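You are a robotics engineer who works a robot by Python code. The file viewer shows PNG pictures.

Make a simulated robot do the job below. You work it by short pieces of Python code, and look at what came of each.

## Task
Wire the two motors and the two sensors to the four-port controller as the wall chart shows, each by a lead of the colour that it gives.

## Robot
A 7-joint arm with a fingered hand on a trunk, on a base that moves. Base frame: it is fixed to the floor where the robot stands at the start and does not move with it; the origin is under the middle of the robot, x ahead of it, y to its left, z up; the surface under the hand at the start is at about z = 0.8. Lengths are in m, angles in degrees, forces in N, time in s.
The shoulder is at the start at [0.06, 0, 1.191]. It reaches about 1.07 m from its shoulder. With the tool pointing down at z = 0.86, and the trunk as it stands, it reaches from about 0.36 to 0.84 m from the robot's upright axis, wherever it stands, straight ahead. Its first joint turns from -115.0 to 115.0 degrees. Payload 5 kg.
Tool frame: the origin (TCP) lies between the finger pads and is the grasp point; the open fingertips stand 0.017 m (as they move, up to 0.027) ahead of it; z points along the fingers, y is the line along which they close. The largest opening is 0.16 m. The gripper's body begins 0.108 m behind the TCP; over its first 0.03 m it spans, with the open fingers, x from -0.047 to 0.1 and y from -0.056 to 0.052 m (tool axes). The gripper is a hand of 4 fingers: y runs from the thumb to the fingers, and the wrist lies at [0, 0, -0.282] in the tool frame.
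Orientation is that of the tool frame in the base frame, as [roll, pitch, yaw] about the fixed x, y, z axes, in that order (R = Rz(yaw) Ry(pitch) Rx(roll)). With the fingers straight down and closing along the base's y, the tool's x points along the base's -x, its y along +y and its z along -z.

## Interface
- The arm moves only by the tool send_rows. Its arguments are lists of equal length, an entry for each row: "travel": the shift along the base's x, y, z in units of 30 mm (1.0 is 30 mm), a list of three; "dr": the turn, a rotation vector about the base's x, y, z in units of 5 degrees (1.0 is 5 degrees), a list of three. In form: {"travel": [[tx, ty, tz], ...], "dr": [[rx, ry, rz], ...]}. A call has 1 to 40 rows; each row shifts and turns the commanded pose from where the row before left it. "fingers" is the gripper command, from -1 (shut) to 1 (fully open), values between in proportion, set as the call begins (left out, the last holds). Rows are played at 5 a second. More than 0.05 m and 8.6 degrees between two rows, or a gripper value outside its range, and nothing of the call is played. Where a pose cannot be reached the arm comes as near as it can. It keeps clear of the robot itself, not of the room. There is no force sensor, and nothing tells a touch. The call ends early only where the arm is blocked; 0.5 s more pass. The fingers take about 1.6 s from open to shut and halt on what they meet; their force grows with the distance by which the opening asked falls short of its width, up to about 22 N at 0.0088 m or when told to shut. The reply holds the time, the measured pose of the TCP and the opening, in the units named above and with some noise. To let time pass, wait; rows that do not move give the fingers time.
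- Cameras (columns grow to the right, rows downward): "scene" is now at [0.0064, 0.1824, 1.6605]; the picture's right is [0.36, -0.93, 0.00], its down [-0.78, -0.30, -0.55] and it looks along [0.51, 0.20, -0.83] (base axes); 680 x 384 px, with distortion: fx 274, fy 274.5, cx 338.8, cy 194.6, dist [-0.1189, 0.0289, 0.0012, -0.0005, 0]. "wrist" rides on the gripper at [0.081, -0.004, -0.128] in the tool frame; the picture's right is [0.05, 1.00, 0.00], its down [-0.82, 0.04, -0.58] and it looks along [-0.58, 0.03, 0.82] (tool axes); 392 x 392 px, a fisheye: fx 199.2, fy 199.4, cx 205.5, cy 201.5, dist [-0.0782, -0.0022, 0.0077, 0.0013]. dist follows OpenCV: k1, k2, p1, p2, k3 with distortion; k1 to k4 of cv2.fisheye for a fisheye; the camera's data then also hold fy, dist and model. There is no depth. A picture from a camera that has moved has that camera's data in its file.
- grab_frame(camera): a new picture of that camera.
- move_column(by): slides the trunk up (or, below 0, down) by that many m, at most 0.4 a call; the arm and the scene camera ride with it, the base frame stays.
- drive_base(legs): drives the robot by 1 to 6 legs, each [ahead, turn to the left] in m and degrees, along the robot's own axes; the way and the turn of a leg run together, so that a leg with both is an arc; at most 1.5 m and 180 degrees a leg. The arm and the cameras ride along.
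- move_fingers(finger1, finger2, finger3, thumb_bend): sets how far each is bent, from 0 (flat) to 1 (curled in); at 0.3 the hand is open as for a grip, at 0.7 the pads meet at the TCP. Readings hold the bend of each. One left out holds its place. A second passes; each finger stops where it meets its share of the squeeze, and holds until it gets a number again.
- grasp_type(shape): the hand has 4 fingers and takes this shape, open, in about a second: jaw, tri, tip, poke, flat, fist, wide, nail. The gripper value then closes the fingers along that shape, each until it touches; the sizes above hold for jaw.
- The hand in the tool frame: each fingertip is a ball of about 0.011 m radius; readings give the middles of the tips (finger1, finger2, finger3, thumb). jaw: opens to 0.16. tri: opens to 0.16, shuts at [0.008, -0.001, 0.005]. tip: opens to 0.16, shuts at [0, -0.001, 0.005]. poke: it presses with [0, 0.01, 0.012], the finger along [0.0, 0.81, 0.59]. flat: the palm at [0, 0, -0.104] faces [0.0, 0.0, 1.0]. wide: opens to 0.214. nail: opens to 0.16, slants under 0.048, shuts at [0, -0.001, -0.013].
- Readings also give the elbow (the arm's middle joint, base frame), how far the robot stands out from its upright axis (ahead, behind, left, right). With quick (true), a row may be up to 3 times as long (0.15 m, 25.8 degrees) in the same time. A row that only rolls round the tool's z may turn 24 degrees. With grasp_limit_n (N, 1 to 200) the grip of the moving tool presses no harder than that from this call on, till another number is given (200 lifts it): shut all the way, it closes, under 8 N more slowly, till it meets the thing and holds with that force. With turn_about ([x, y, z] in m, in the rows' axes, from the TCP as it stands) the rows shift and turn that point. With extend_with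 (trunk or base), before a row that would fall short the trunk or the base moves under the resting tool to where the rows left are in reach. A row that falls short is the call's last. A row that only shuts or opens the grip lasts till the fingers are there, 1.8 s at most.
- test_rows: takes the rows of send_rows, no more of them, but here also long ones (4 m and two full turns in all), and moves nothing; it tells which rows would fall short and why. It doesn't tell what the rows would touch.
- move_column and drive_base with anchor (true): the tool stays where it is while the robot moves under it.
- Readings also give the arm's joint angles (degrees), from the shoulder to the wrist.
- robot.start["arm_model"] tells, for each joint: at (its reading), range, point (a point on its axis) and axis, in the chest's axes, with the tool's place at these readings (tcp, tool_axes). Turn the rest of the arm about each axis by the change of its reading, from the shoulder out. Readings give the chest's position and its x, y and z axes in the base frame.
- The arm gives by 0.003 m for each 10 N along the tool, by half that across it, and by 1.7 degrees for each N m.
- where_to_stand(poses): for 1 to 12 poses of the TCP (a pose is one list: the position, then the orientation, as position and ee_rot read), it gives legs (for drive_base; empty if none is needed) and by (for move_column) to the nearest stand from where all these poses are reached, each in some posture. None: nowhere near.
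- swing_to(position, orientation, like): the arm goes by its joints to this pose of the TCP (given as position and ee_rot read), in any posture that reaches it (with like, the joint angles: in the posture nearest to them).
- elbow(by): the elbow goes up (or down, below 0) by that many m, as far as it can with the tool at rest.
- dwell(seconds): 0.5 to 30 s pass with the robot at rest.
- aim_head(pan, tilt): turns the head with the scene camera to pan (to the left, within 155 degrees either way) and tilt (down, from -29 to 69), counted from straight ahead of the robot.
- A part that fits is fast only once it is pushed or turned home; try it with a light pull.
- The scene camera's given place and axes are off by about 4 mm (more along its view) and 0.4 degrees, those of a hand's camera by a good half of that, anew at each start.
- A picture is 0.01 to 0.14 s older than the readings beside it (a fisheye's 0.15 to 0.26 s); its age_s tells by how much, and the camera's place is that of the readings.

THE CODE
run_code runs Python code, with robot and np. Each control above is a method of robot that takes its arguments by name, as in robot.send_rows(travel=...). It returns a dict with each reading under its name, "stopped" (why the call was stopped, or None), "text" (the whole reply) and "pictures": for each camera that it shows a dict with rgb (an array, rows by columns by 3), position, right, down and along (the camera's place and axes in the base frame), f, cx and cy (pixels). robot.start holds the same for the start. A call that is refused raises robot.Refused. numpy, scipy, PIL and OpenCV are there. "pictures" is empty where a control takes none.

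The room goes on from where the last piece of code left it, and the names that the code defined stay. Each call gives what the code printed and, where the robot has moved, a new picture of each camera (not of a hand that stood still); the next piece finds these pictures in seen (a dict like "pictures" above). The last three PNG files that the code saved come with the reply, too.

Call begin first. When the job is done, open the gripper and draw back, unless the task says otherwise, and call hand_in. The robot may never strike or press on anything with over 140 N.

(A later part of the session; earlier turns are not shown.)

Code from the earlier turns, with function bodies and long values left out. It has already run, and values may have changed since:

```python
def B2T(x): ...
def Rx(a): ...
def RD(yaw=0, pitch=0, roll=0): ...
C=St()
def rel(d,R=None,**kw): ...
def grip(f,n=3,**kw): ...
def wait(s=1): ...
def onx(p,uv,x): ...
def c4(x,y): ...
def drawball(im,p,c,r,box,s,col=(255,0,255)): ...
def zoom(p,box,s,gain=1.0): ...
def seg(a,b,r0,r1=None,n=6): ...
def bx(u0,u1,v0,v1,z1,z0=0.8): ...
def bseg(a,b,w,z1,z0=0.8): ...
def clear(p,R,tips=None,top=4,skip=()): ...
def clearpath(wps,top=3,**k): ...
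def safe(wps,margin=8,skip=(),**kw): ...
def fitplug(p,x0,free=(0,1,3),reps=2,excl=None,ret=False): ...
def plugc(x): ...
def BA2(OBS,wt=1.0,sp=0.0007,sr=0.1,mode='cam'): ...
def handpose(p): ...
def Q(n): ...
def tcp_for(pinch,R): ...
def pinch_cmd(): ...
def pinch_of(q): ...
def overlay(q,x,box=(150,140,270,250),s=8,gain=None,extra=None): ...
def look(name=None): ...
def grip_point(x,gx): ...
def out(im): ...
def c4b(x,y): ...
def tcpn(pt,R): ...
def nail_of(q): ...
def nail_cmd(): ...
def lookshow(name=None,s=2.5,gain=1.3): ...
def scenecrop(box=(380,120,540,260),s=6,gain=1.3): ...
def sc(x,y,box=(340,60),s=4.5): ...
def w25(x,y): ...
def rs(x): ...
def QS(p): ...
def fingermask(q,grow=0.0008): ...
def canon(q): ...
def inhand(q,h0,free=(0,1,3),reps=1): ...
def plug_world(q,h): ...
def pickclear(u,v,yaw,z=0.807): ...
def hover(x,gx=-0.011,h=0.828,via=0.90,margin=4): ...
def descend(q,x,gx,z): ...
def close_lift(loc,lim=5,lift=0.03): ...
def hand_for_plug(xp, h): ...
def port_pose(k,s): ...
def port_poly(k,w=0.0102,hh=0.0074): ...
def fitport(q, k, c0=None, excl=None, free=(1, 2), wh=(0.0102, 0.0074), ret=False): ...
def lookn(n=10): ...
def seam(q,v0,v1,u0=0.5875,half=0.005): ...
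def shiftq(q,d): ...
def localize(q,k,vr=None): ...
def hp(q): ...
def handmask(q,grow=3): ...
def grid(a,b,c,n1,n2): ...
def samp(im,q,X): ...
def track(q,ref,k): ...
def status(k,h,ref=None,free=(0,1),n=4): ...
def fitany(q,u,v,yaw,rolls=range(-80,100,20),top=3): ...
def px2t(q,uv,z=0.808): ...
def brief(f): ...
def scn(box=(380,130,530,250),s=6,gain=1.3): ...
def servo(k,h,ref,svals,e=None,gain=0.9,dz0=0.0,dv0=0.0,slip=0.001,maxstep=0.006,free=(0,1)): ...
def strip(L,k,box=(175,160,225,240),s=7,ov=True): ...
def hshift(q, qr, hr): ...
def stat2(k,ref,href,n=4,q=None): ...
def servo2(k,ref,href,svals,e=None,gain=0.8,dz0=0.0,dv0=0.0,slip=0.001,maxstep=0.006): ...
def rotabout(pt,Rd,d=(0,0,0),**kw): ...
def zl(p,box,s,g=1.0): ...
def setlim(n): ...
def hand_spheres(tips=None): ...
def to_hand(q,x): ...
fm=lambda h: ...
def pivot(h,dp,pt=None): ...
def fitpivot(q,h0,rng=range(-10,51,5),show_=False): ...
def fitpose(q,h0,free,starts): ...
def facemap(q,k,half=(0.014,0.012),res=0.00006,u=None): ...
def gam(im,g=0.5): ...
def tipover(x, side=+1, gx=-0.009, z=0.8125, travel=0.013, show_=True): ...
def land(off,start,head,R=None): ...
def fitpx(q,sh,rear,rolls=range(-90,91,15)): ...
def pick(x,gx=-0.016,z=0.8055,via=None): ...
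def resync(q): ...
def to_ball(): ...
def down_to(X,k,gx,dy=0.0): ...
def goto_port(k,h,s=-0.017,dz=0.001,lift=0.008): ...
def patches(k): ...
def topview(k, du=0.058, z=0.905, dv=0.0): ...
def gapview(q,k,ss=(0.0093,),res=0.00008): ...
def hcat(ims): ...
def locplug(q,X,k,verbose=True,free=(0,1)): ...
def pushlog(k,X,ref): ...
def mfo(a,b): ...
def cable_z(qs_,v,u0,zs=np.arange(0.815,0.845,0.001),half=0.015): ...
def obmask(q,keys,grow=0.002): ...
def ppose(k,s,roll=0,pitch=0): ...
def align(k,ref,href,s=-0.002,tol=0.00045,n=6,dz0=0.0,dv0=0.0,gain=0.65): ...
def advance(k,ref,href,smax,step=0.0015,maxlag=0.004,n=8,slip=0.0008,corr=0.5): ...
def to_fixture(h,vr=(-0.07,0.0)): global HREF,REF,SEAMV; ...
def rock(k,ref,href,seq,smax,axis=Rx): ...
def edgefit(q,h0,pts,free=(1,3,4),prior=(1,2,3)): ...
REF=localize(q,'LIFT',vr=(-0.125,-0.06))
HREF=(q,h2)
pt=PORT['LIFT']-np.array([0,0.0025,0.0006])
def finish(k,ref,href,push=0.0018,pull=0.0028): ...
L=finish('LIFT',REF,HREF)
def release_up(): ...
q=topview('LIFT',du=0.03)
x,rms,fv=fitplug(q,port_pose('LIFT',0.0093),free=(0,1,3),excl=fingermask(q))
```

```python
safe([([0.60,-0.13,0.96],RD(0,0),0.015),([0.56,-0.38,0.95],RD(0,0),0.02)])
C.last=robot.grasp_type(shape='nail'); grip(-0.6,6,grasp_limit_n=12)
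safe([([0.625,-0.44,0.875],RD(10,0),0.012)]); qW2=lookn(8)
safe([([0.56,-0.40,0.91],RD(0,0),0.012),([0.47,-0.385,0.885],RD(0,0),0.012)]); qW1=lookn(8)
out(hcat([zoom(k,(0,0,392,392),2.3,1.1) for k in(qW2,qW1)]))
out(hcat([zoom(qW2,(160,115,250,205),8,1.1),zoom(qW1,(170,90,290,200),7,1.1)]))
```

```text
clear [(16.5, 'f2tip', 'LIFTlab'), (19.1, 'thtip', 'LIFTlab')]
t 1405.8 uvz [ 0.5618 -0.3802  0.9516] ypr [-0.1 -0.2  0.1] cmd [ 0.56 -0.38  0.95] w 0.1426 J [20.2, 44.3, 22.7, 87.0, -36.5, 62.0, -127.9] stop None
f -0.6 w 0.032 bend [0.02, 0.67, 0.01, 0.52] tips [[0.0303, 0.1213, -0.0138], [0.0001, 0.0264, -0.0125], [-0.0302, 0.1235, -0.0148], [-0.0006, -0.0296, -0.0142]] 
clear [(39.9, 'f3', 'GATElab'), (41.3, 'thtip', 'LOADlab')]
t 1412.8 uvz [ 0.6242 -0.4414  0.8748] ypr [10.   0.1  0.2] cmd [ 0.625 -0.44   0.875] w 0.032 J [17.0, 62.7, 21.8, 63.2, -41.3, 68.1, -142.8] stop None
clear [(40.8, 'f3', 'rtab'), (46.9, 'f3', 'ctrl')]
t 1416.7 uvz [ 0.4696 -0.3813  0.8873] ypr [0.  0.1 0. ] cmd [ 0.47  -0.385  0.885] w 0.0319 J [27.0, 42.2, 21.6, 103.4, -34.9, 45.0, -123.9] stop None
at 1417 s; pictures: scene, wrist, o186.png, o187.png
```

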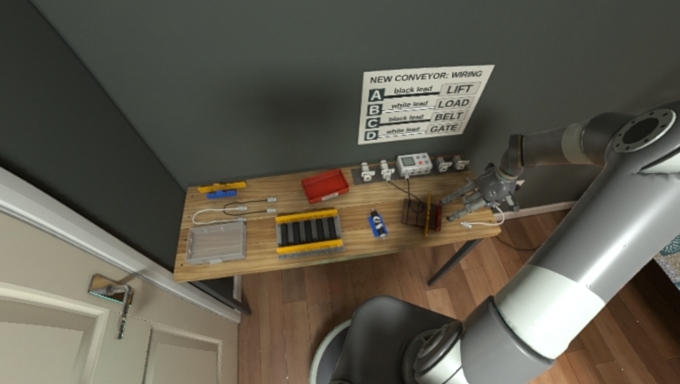

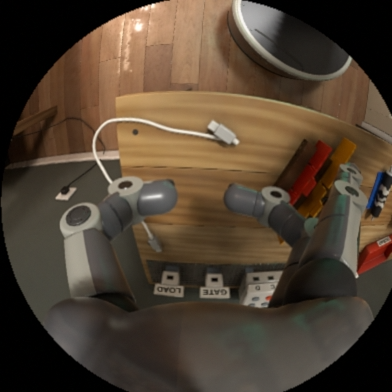

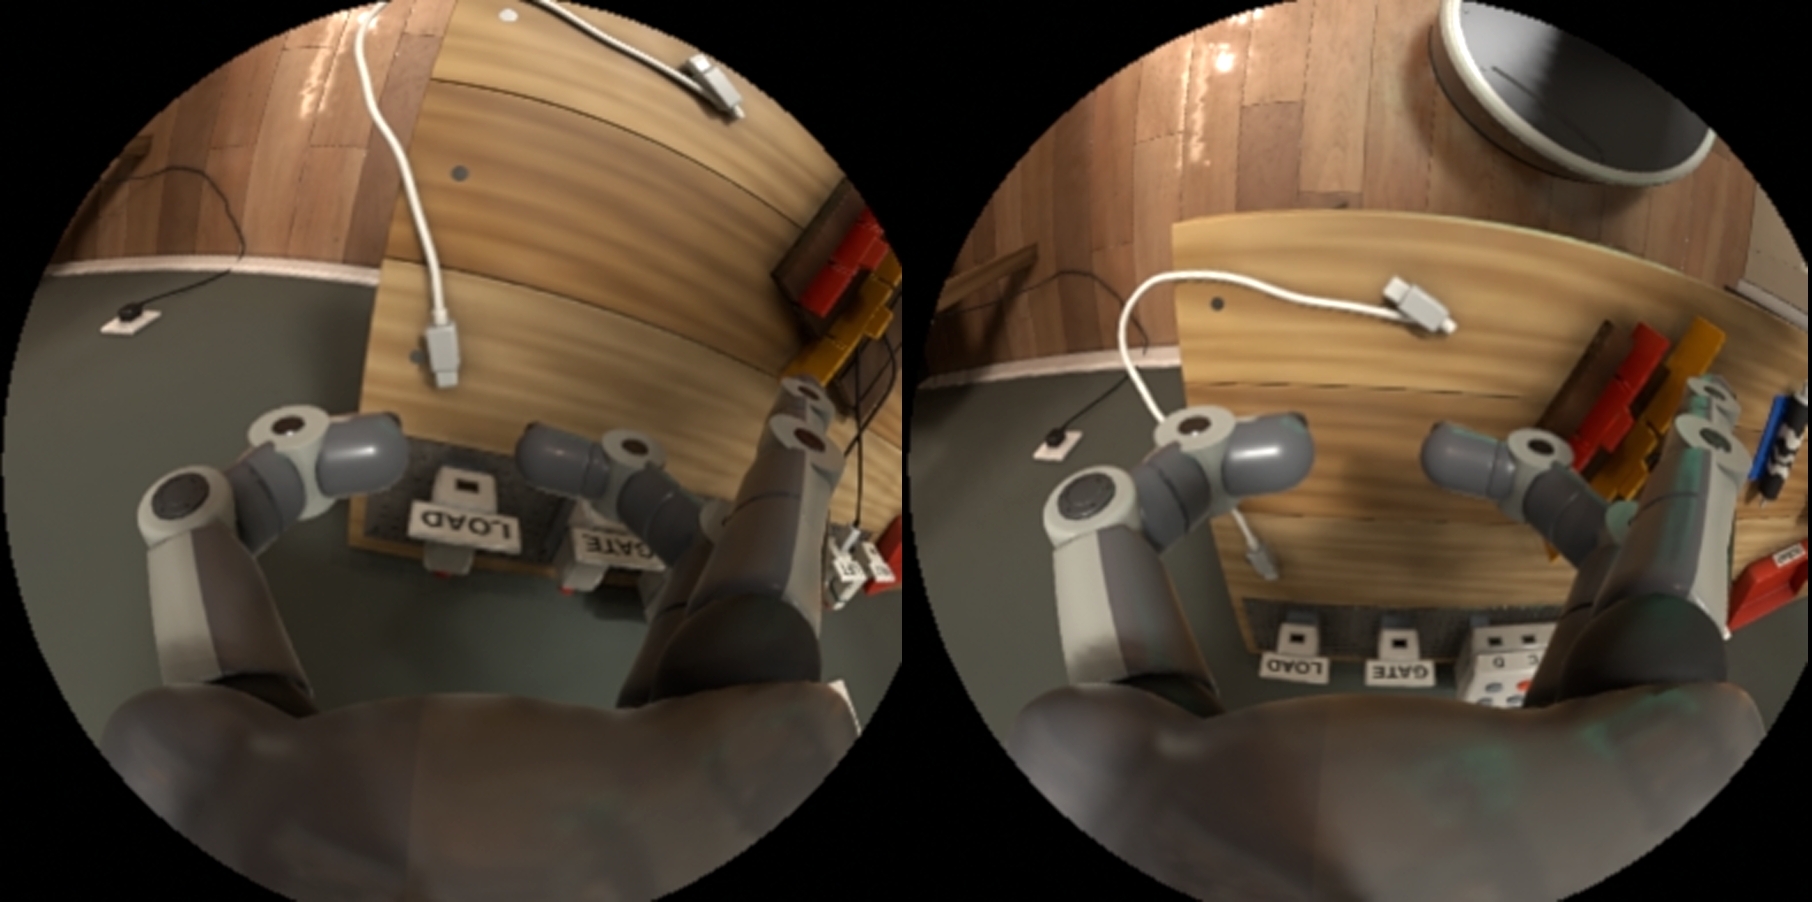

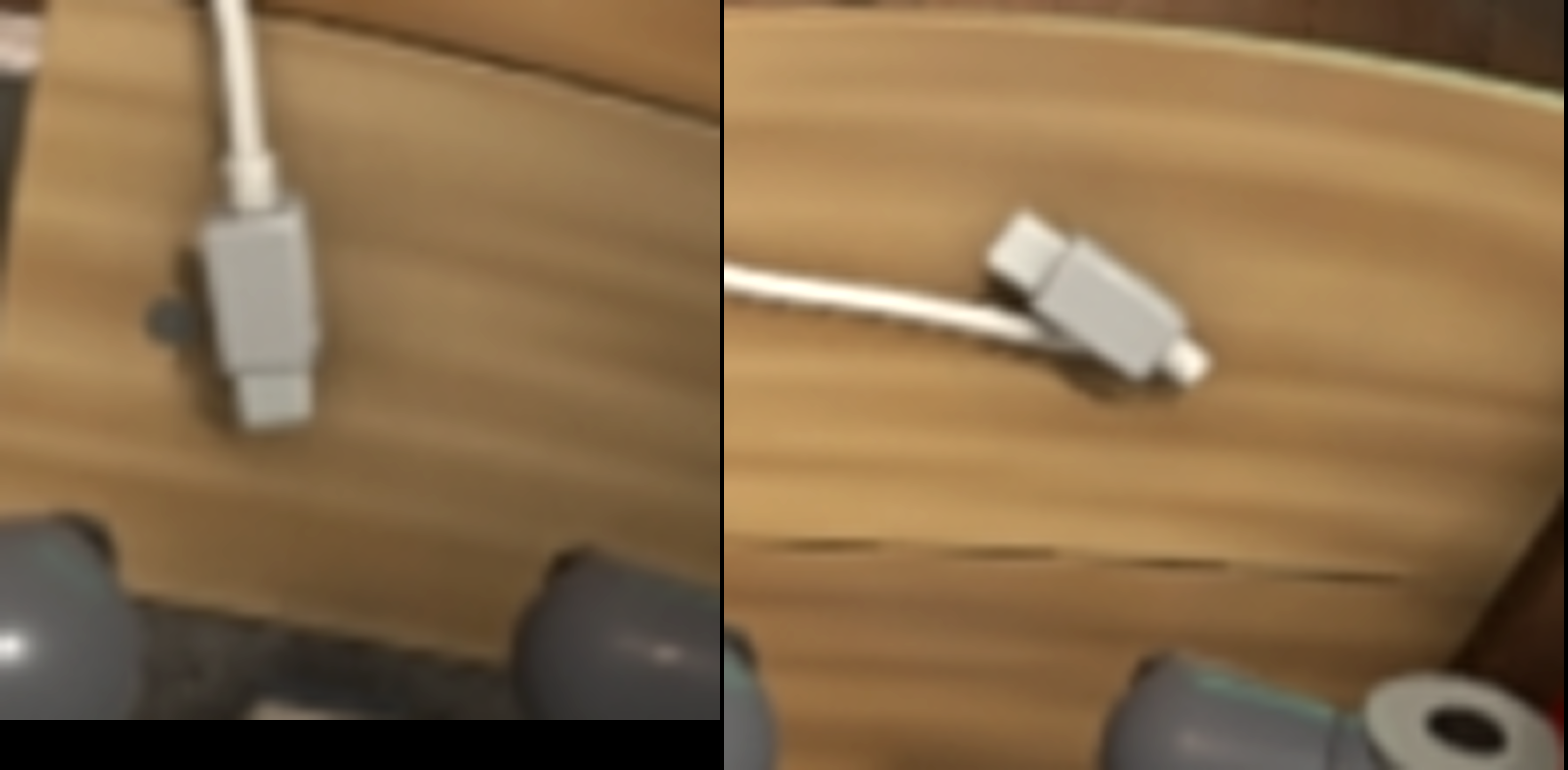

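```python
xW2=fitpx(qW2,(160+272/8,115+368/8),(160+252/8,115+222/8),rolls=range(-45,46,9))
xW1=fitpx(qW1,(170+(1060-724)/7,90+280/7),(170+(1160-724)/7,90+350/7),rolls=range(-45,46,9))
out(np.vstack([overlay(qW2,xW2,box=(170,125,230,180),s=12),overlay(qW1,xW1,box=(195,105,255,160),s=12)]))
```

```text
6.3 [ 0.6324 -0.4483  0.8056 17.2588  0.      0.    ]
6.4 [ 0.6321 -0.4487  0.8065 16.6444  0.     -9.    ]
7.2 [ 0.6321 -0.448   0.8065 17.7432  0.      9.    ]
8.0 [   0.441    -0.3682    0.8065 -122.0341    0.        9.    ]
8.3 [   0.4412   -0.3679    0.8056 -122.4621    0.        0.    ]
8.7 [   0.4412   -0.3683    0.8073 -121.7989    0.       18.    ]
at 1417 s; pictures: o188.png
```

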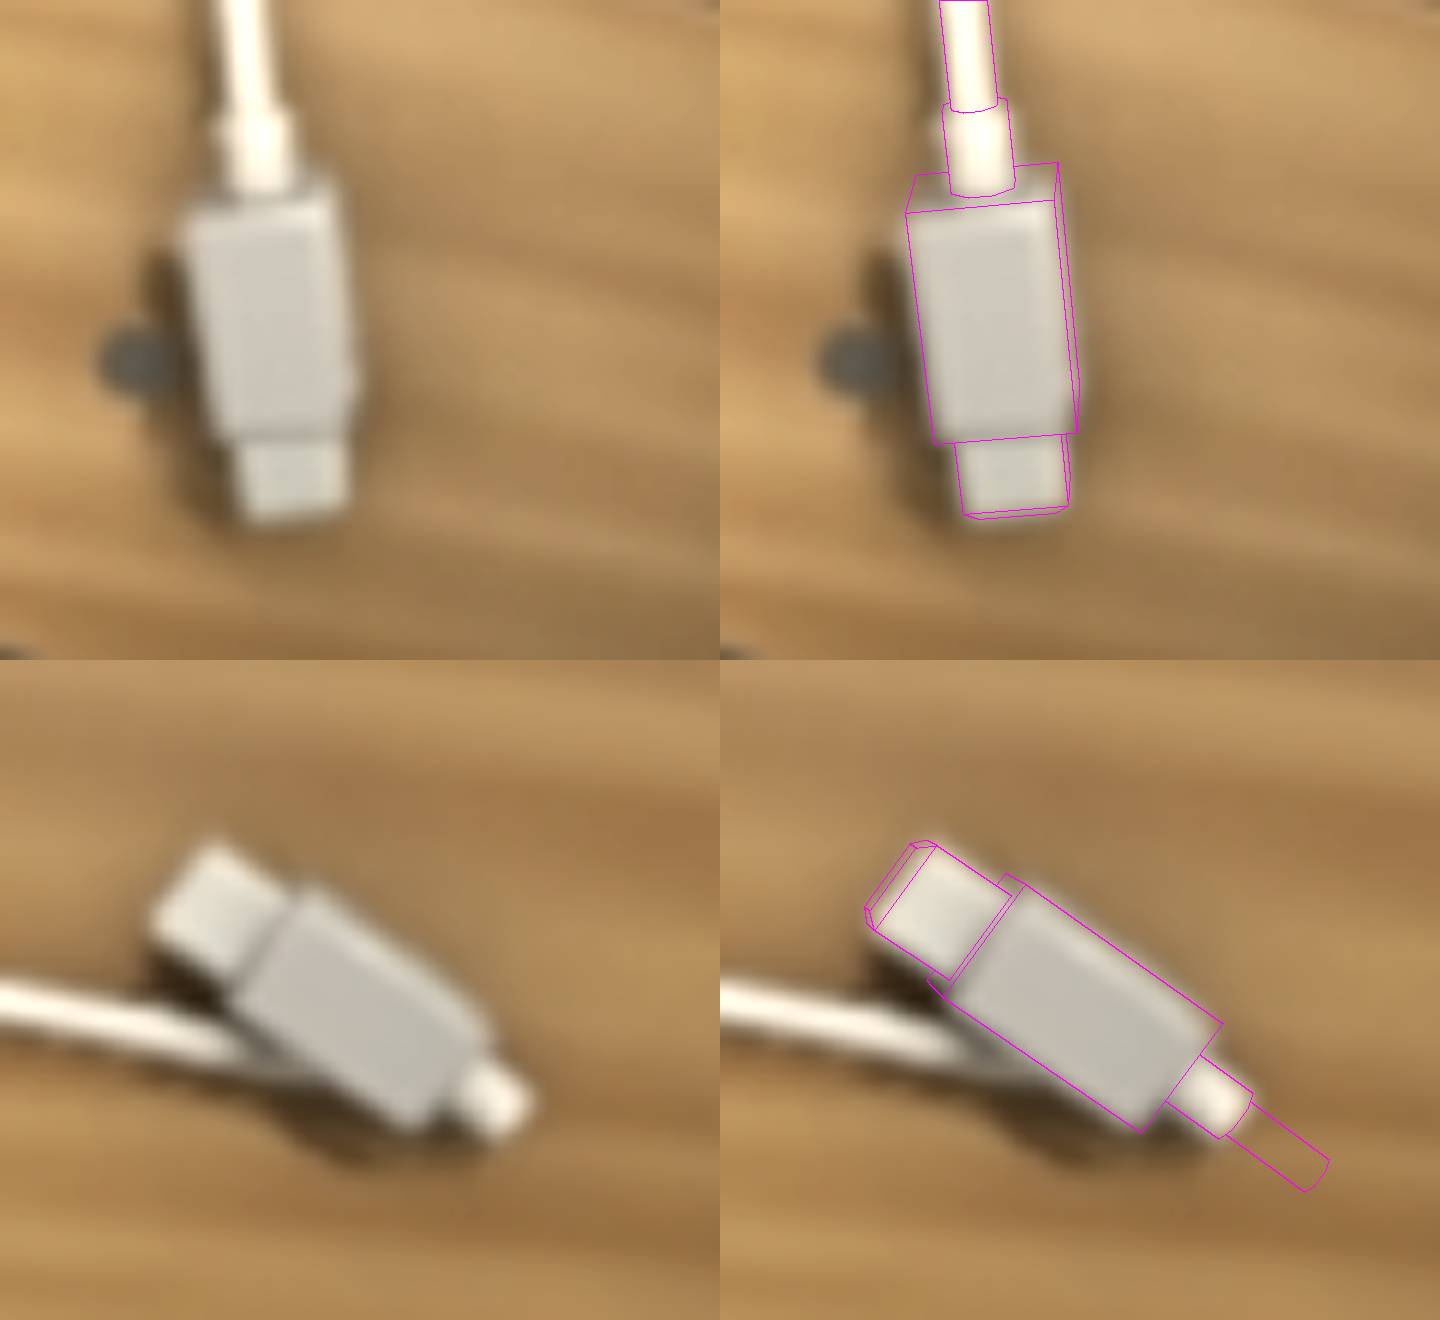

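```python
grip(-0.72,3); xW1[2]=0.8056; xW1[5]=0
safe([([0.47,-0.37,0.90],RD(-122,0),0.012)],dstep=8)
q,x=hover(xW1,gx=-0.0165,h=0.826,via=None,margin=3)
x=fitany(q,x[0],x[1],x[3],rolls=range(-27,28,9)); out(overlay(q,x,box=(160,140,250,220)))
```

```text
f -0.72 w 0.0216 bend [0.02, 0.7, 0.03, 0.55] tips [[0.0297, 0.1236, -0.0142], [-0.0007, 0.021, -0.0121], [-0.0302, 0.1216, -0.0117], [0.0003, -0.0243, -0.0146]] 
clear [(38.3, 'f3', 'rtab'), (42.4, 'f1', 'rtab')]
t 1422.6 uvz [ 0.4695 -0.368   0.9   ] ypr [-121.8   -0.     0.2] cmd [ 0.47 -0.37  0.9 ] w 0.0221 J [4.4, 38.0, -5.8, 105.2, -5.2, 42.9, -22.9] stop None
clear [(23.6, 'f2tip', 'table'), (24.1, 'thtip', 'table')]
t 1425.0 uvz [ 0.4489 -0.3529  0.8252] ypr [-121.9   -0.     0.3] cmd [ 0.4502 -0.3545  0.826 ] w 0.0221 J [5.6, 44.3, -4.3, 108.9, -1.2, 31.1, -20.6] stop None
plug [   0.4418   -0.3678    0.8056 -123.2902    0.        0.    ] rms 16.97980144252031
17.1 [   0.442    -0.3679    0.8056 -122.9542    0.        0.    ]
17.4 [   0.4428   -0.3679    0.8065 -121.9641    0.        9.    ]
18.0 [   0.4434   -0.3677    0.8073 -121.0445    0.       18.    ]
at 1425 s; pictures: scene, wrist, o189.png
```

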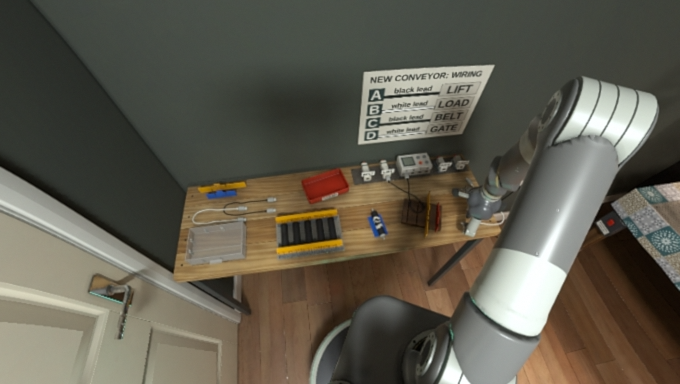

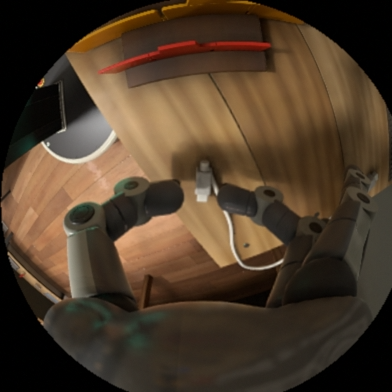

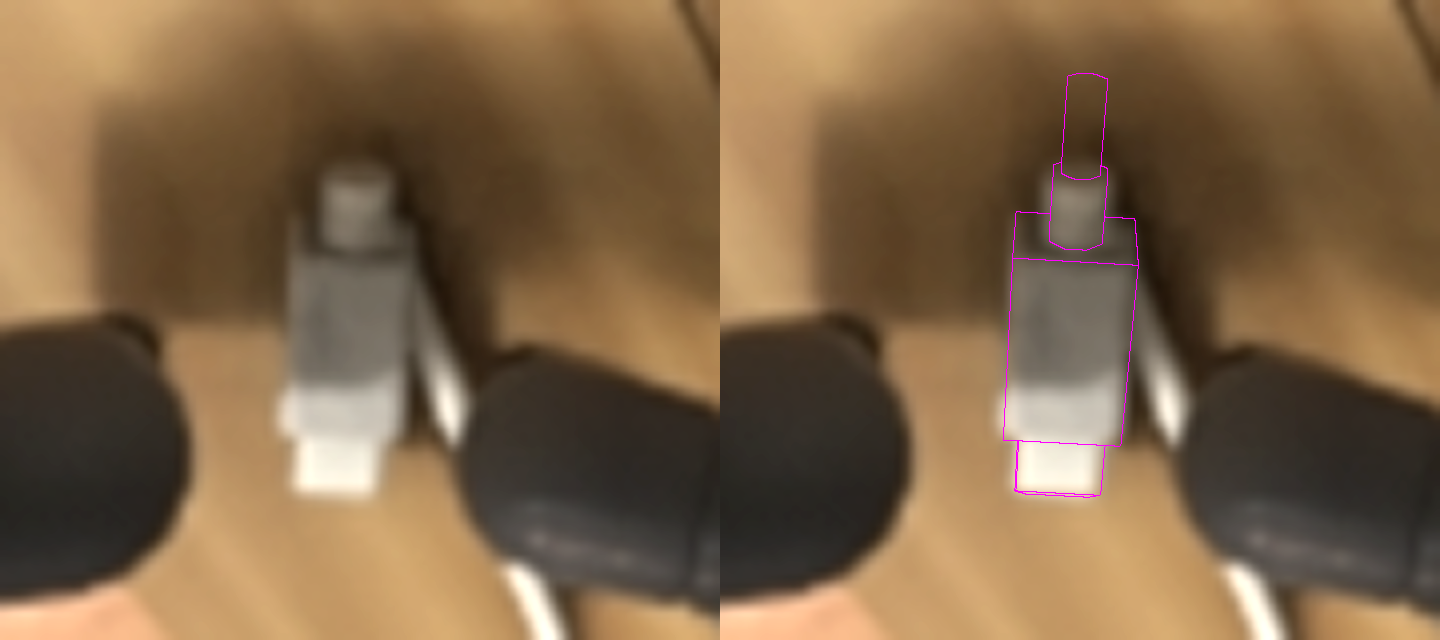

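```python
x[2]=0.8062; x[5]=6
q,x,loc=descend(q,x,-0.017,0.8060)
if abs(q['hand'][0][2]-0.806)>0.0007: rel([0,0,0.806-q['hand'][0][2]],verbose=False)
hW,q1,q2=close_lift(loc,lift=0.035)
out(zoom(q2,(100,100,300,300),4,1.3))
```

```text
nail at [ 0.4508 -0.3533  0.8065] want [ 0.4507 -0.3529  0.806 ] plug [   0.442    -0.3674    0.8062 -122.6554] in hand [16.6412 -0.2637 -0.3582] hand ypr [-122.9039    0.123     0.1621]
f -1 w 0.0049 bend [0.2, 0.74, 0.19, 0.59] tips [[0.0306, 0.1044, -0.0003], [-0.0001, 0.0121, -0.012], [-0.0301, 0.1036, -0.0002], [0.0005, -0.017, -0.0135]] 
after close [ 0.4519 -0.3552  0.809 ] [-122.9392    0.06      0.9704] 0.0049
t 1433.8 uvz [ 0.4532 -0.3529  0.8396] ypr [-122.9    0.1    0.2] cmd [ 0.4526 -0.3558  0.8401] w 0.0049 J [4.9, 42.8, -4.8, 108.7, -1.7, 33.1, -20.0] stop None
[[0.0294, 0.0999, 0.0024], [-0.0001, 0.0121, -0.012], [-0.0304, 0.1012, 0.0016], [0.0005, -0.017, -0.0135]] 0.0049
in hand [15.7 -2.6 -3.4 -0.7  0.   0. ] 21.8
in hand [17.  -2.6 -3.4  0.2  0.   0. ] 19.0
at 1434 s; pictures: scene, wrist, o190.png, o191.png
```

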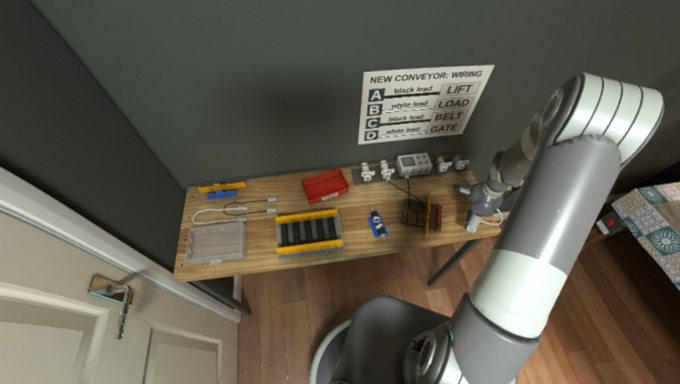

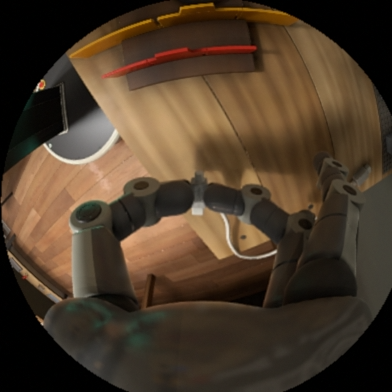

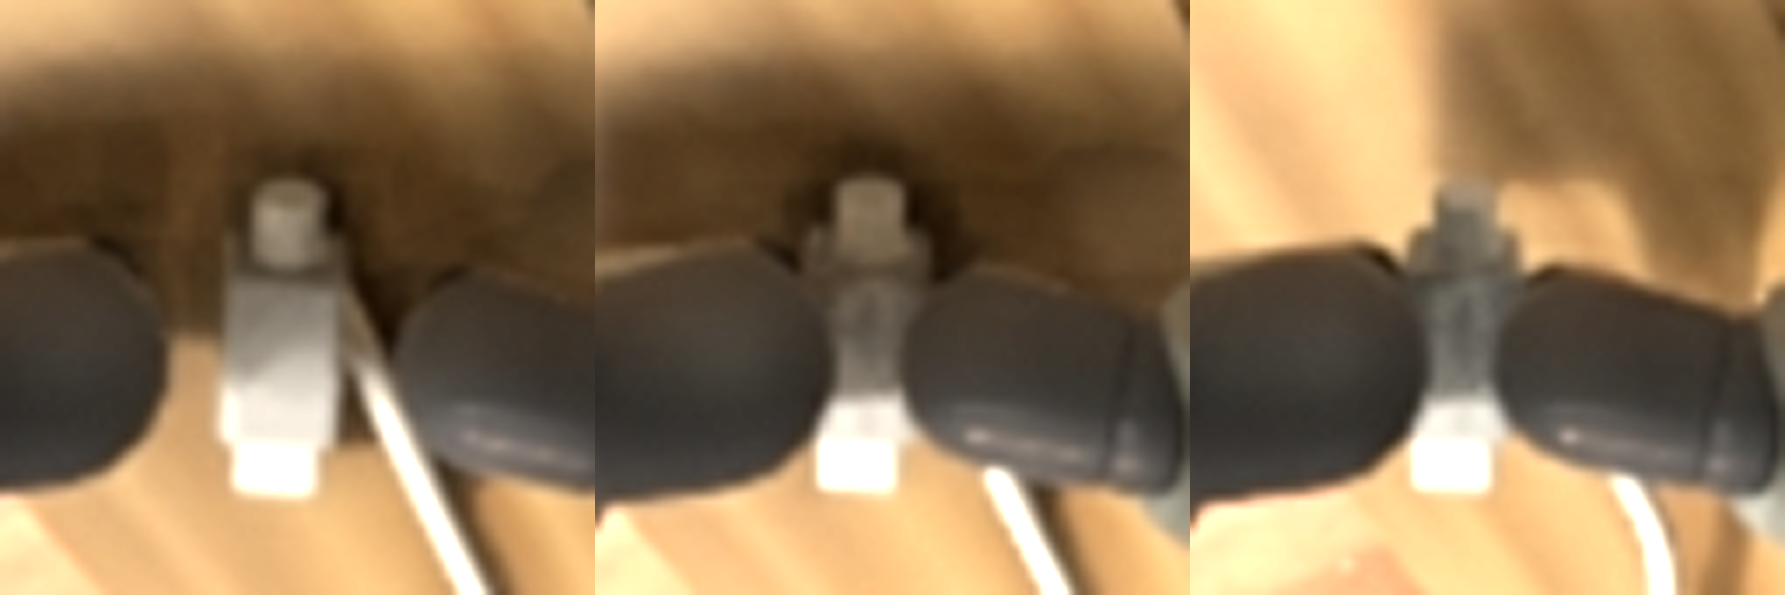

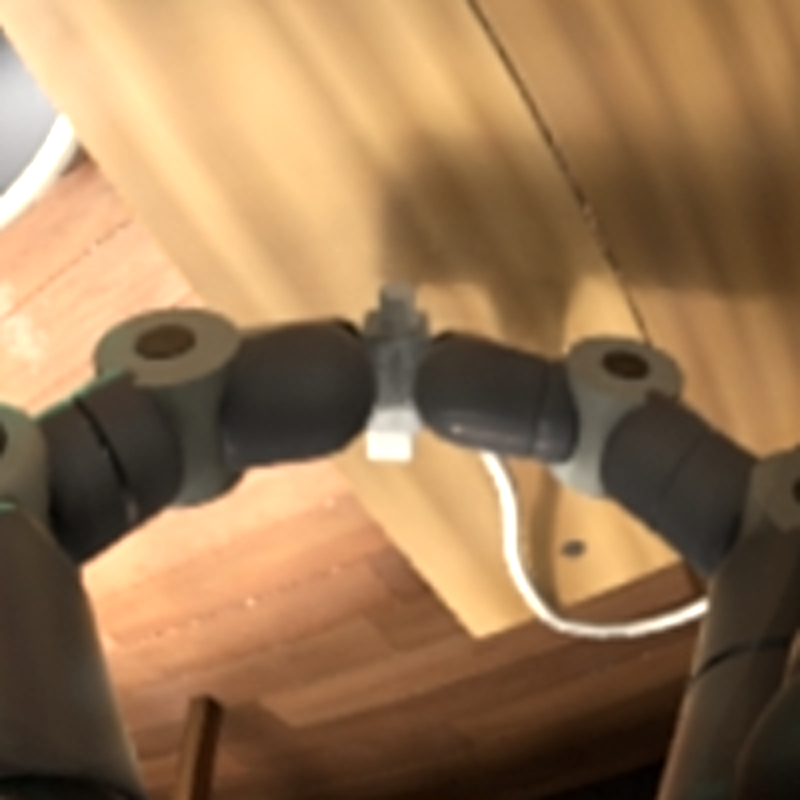

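```python
safe([([0.48,-0.35,0.93],None,0.008),([0.53,-0.35,1.0],None,0.010)])
safe([([0.56,-0.34,1.0],RD(0,0),0.010)],dstep=6)
q=lookn(8); out(zoom(q,(0,0,392,392),2.5,1.1)); out(scn((380,120,530,250)))
h,rms,fv=inhand(q,[0.0165,-0.002,-0.003,0,0,0],free=(0,1,3),reps=2); print(fm(h),rms); out(overlay(canon(q),h,box=(170,160,230,225),s=10))
```

```text
clear [(37.7, 'f1', 'table'), (38.5, 'f3', 'table')]
t 1439.1 uvz [ 0.529  -0.3462  1.0022] ypr [-122.9    0.1    0.2] cmd [ 0.53 -0.35  1.  ] w 0.0049 J [-1.8, 32.1, -6.9, 96.5, -11.5, 60.2, -20.2] stop None
clear [(113.3, 'f3', 'wall'), (119.8, 'f3', 'GATElab')]
t 1444.6 uvz [ 0.5589 -0.3369  1.0013] ypr [-0.1 -0.   0.1] cmd [ 0.56 -0.34  1.  ] w 0.0049 J [15.8, 36.5, 20.1, 91.6, -31.8, 63.9, -128.1] stop None
[18.7 -2.1 -3.  -1.6  0.   0. ] 7.197297773132229
at 1445 s; pictures: scene, wrist, o192.png, o193.png, o194.png
```

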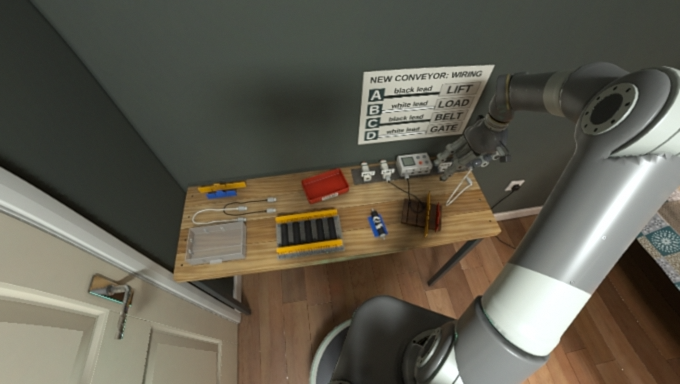

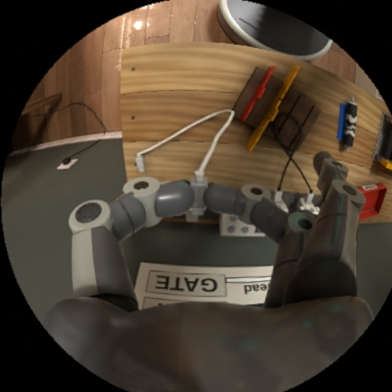

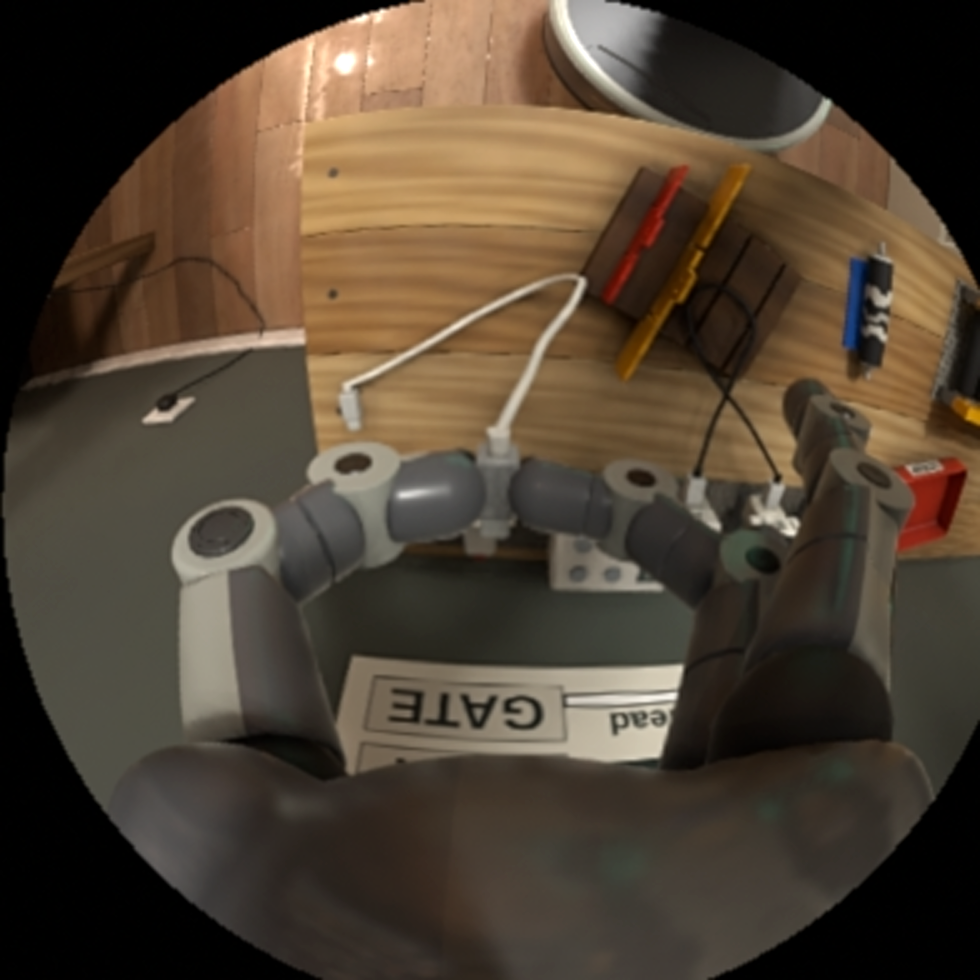

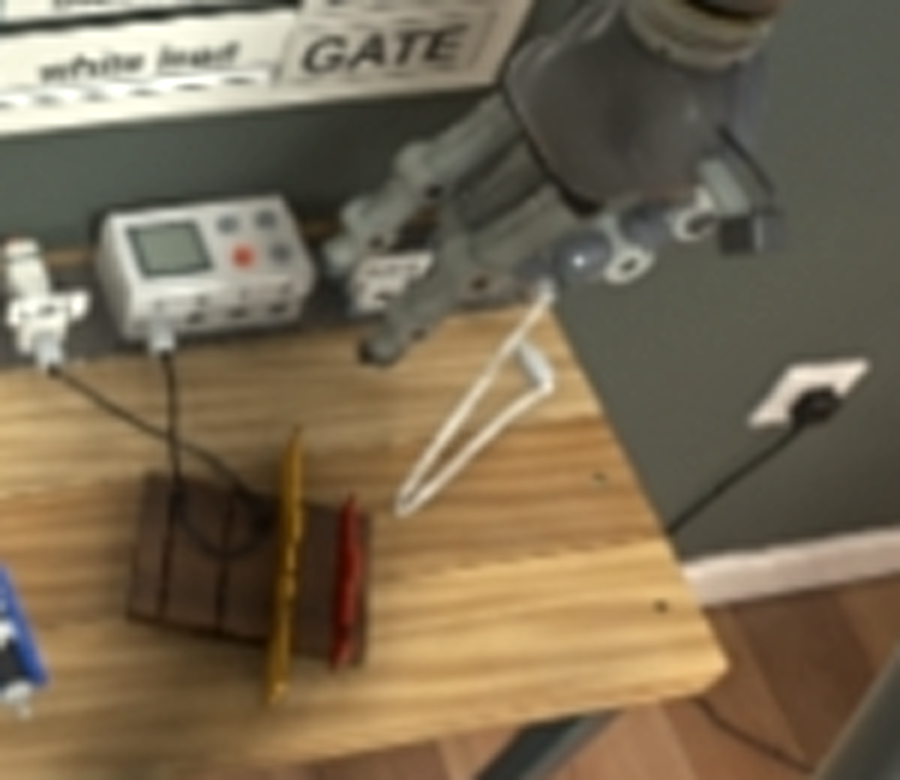

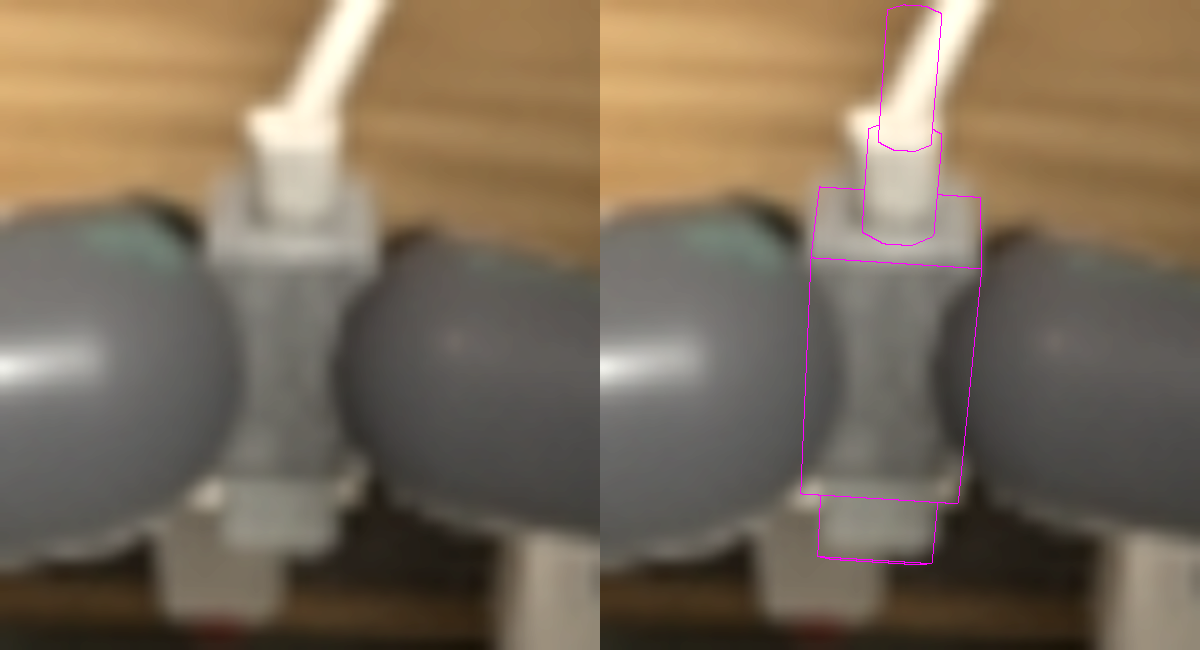

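```python
hW=np.array([0.0175,-0.0022,-0.003,0.3,0,0])
safe([([0.62,-0.25,0.97],None,0.010),([0.63,-0.15,0.93],None,0.008)])
q0=lookn(3)
safe([([0.632,-0.035,0.875],None,0.005)],margin=5)
q1=lookn(3)
out(hcat([zoom(k,(0,60,392,300),2.3,1.1) for k in(q0,q1)])); out(scn((350,130,510,240)))
```

```text
clear [(49.8, 'f3', 'BELTlab'), (63.1, 'f3', 'LIFTlab')]
t 1451.0 uvz [ 0.6281 -0.1479  0.9308] ypr [-0.1 -0.   0.1] cmd [ 0.63 -0.15  0.93] w 0.0039 J [-4.3, 41.9, 19.2, 94.4, -32.0, 54.6, -103.3] stop None
clear [(32.5, 'f3', 'BELTlab'), (35.9, 'f3', 'trayN')]
t 1457.2 uvz [ 0.6318 -0.0334  0.875 ] ypr [-0.2  0.   0.1] cmd [ 0.632 -0.035  0.875] w 0.0037 J [-16.2, 46.6, 18.2, 95.9, -32.7, 47.5, -87.7] stop None
at 1458 s; pictures: scene, wrist, o195.png, o196.png
```

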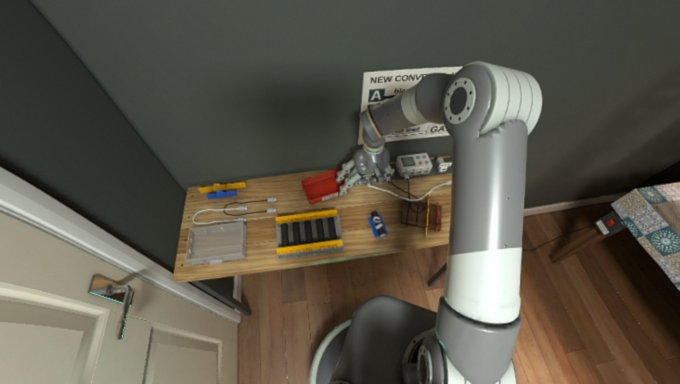

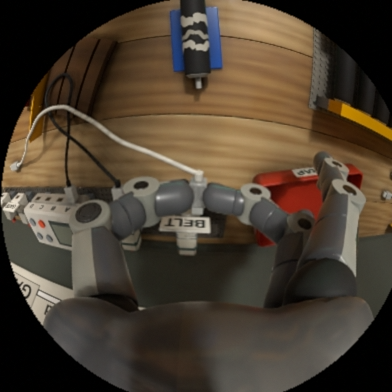

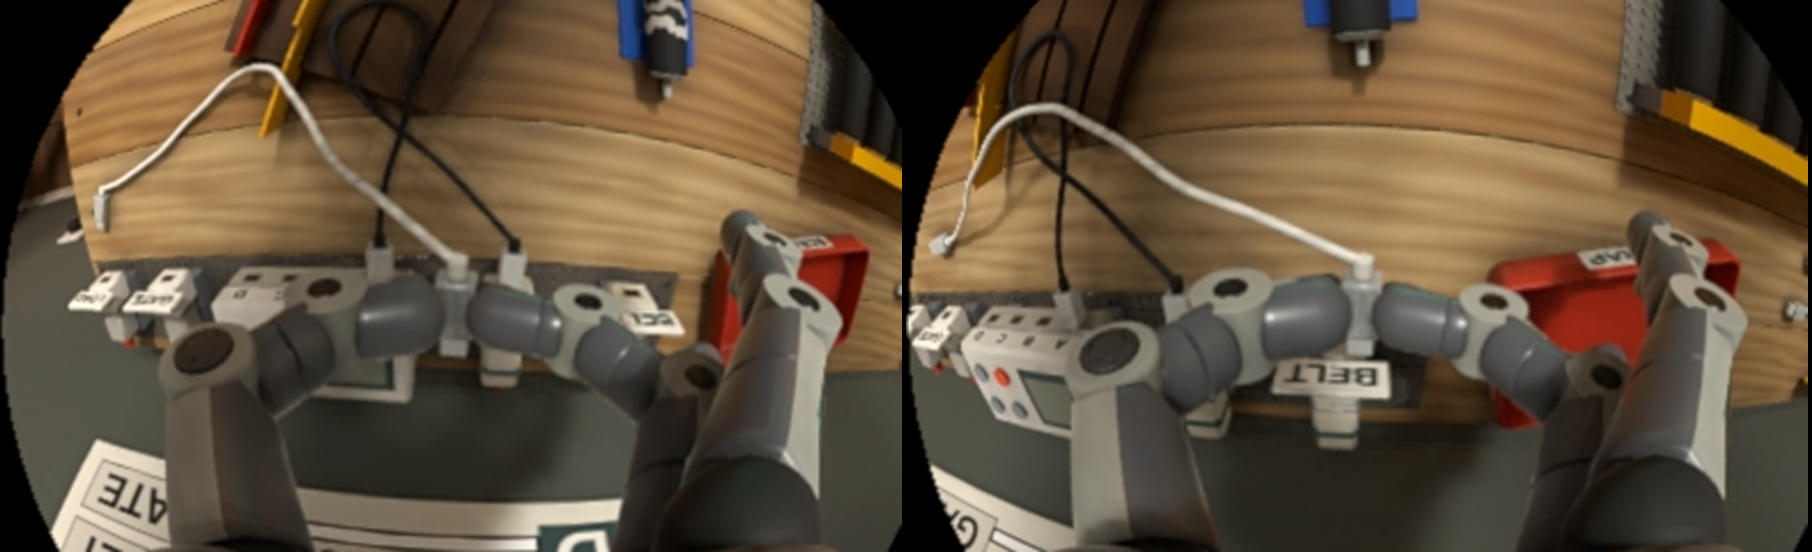

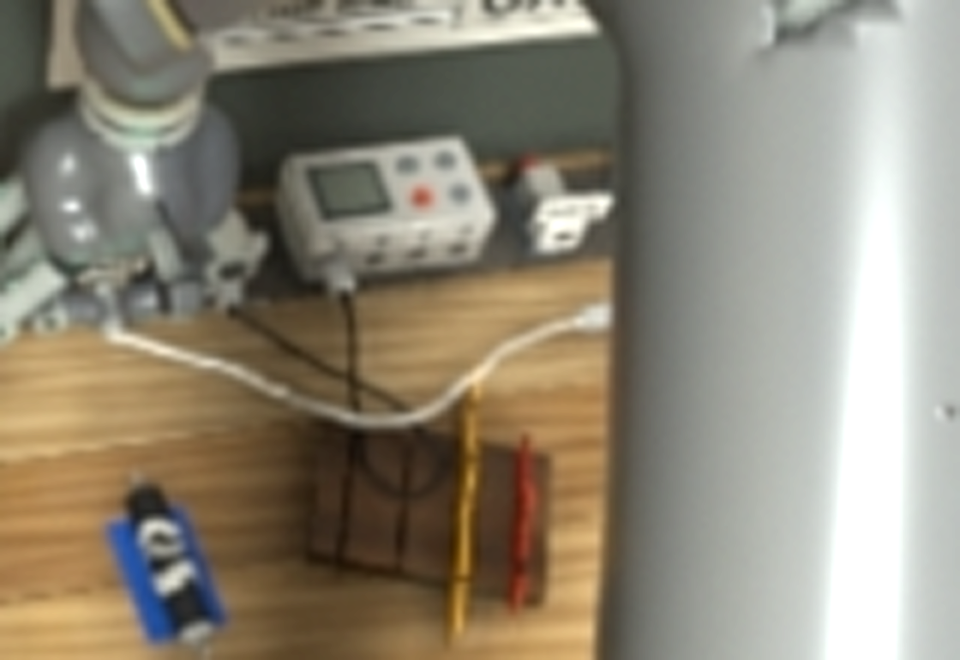

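```python
q,hW2=to_fixture(hW)
L=align('BELT',REF,HREF,dz0=0.0002)
out(hcat([overlay(REF,plug_world(REF,hW2),box=(170,155,230,235),extra=[port_poly('BELT')]),overlay(L[-1][0],plug_world(L[-1][0],L[-1][1]),box=(170,155,230,235),extra=[port_poly('BELT')])]))
```

```text
clear [(11.4, 'f3', 'trayR'), (13.9, 'f3', 'trayN')]
t 1460.2 uvz [ 0.6393 -0.0413  0.8401] ypr [-0.6 -0.   0. ] cmd [ 0.6405 -0.0447  0.8391] w 0.0037 J [-16.3, 51.0, 17.1, 93.6, -33.1, 44.9, -86.7] stop None
f -1 w 0.0037 bend [0.26, 0.74, 0.25, 0.59] tips [[0.0297, 0.096, 0.0039], [0.0, 0.0111, -0.0103], [-0.0304, 0.0958, 0.0041], [0.0004, -0.0168, -0.0127]] 
localize d [0.46 0.4  0.39] seam sd 0.04
[17.5 -2.2 -4.4 -1.1  0.   0. ] 11.903351534049015
s -13.0 dv 3.1 dz -0.4 | h [17.5 -2.2] 0.3 | lag [-1.   3.4  1. ] | trk [0.4 0.4 0.4] 0.4 w 0.0037
s -6.5 dv 1.0 dz -0.3 | h [17.6 -2.2] 1.8 | lag [-0.6  3.3  0.7] | trk [-0.   0.3  0.5] 2.3 w 0.0037
s -3.2 dv -0.4 dz -0.9 | h [17.3 -2.2] 1.2 | lag [-1.5  2.5 -0.2] | trk [-0.3  0.2  0.5] 2.6 w 0.0037
s -1.9 dv 0.6 dz 1.1 | h [17.3 -2.2] 1.3 | lag [-1.4  3.2  1.1] | trk [-0.3 -0.5  0.7] 2.5 w 0.0037
s -1.9 dv -0.4 dz 0.8 | h [17.3 -2.2] 1.3 | lag [-1.4  2.6  1.3] | trk [-0.5 -0.7  0.2] 2.4 w 0.0037
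s -1.0 dv -0.3 dz 0.4 | h [17.3 -2.2] 1.7 | lag [-0.5  2.5  1.3] | trk [ 0.3 -0.7  0.7] 2.4 w 0.0037
at 1468 s; pictures: scene, wrist, o197.png
```

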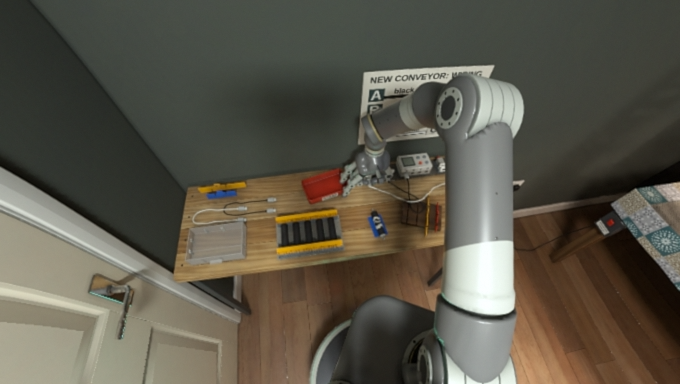

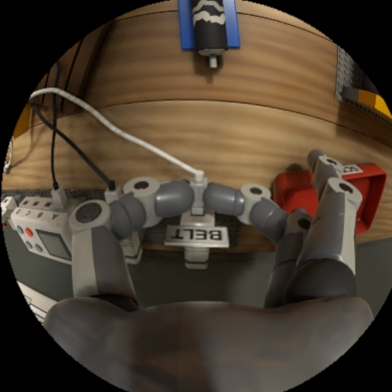

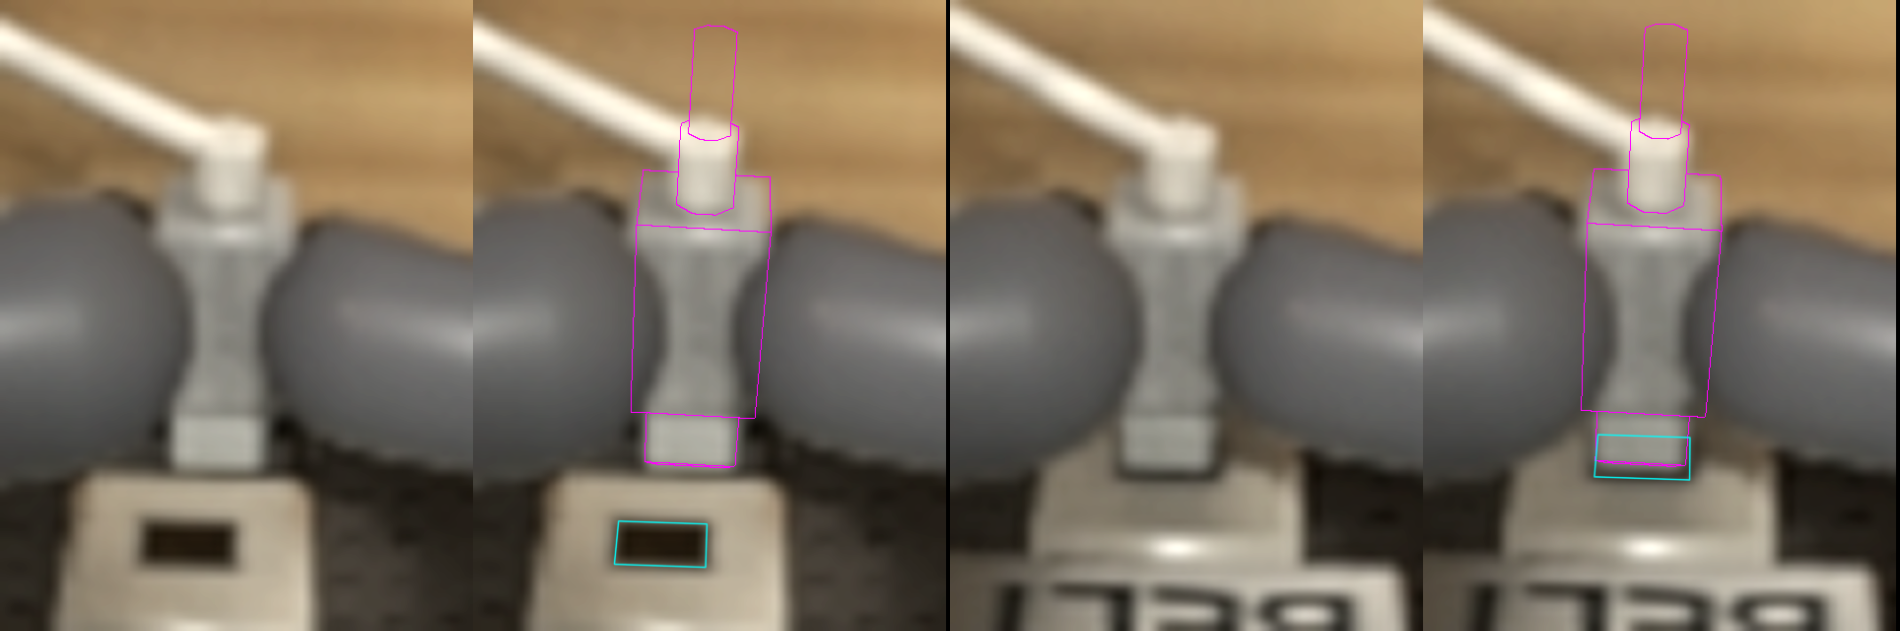

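```python
hW2=np.array([0.0169,-0.0021,-0.0033,-0.5,0,0]); HREF=(HREF[0],hW2)
L=align('BELT',REF,HREF,s=-0.0015,dz0=0.0002)
L+=advance('BELT',REF,HREF,0.0042,maxlag=0.0026); out(strip(L[-6:],'BELT',s=6))
```

```text
s -1.5 dv 0.1 dz 1.2 | h [16.7 -2.1] 1.7 | lag [-0.3  2.6  1.1] | trk [ 0.4 -0.6  0.6] 2.6 w 0.0037
s -1.5 dv 0.1 dz 1.2 | h [16.7 -2.1] 1.6 | lag [-0.4  2.6  1.7] | trk [ 0.4 -0.6  0.5] 2.6 w 0.0037
s -1.3 dv 0.1 dz 0.0 | h [16.7 -2.1] 1.4 | lag [-0.2  2.7  1.2] | trk [-0.4 -0.7  0.4] 2.3 w 0.0037
s -1.3 dv 0.1 dz 0.0 | h [16.7 -2.1] 1.4 | lag [-0.2  2.7  1.2] | trk [-0.4 -0.7  0.4] 2.3 w 0.0037
s -0.3 dv -1.0 dz 0.8 | h [16.7 -2. ] 1.8 | lag [-0.7  1.6  2. ] | trk [ 0.5 -0.1  0.7] 2.5 w 0.0037
s 1.6 dv 0.3 dz 0.6 | h [16.6 -2.1] 2.8 | lag [-0.1  2.5  2.2] | trk [0.3 0.2 0.7] 2.8 w 0.0035
s 3.0 dv 0.5 dz 0.6 | h [16.6 -2. ] 3.0 | lag [-0.3  2.6  2.5] | trk [-0.1 -0.1  1.5] 3.0 w 0.0035
s 3.5 dv 0.7 dz 0.6 | h [16.2 -2.1] 3.0 | lag [-0.9  2.9  2.8] | trk [0.2 0.1 0.4] 2.8 w 0.0035
s 3.2 dv 0.5 dz -0.3 | h [14.7 -2.1] 2.9 | lag [-1.1  3.   2.2] | trk [0.8 0.  1.3] 2.8 w 0.0035
slip
at 1476 s; pictures: scene, wrist, o198.png
```

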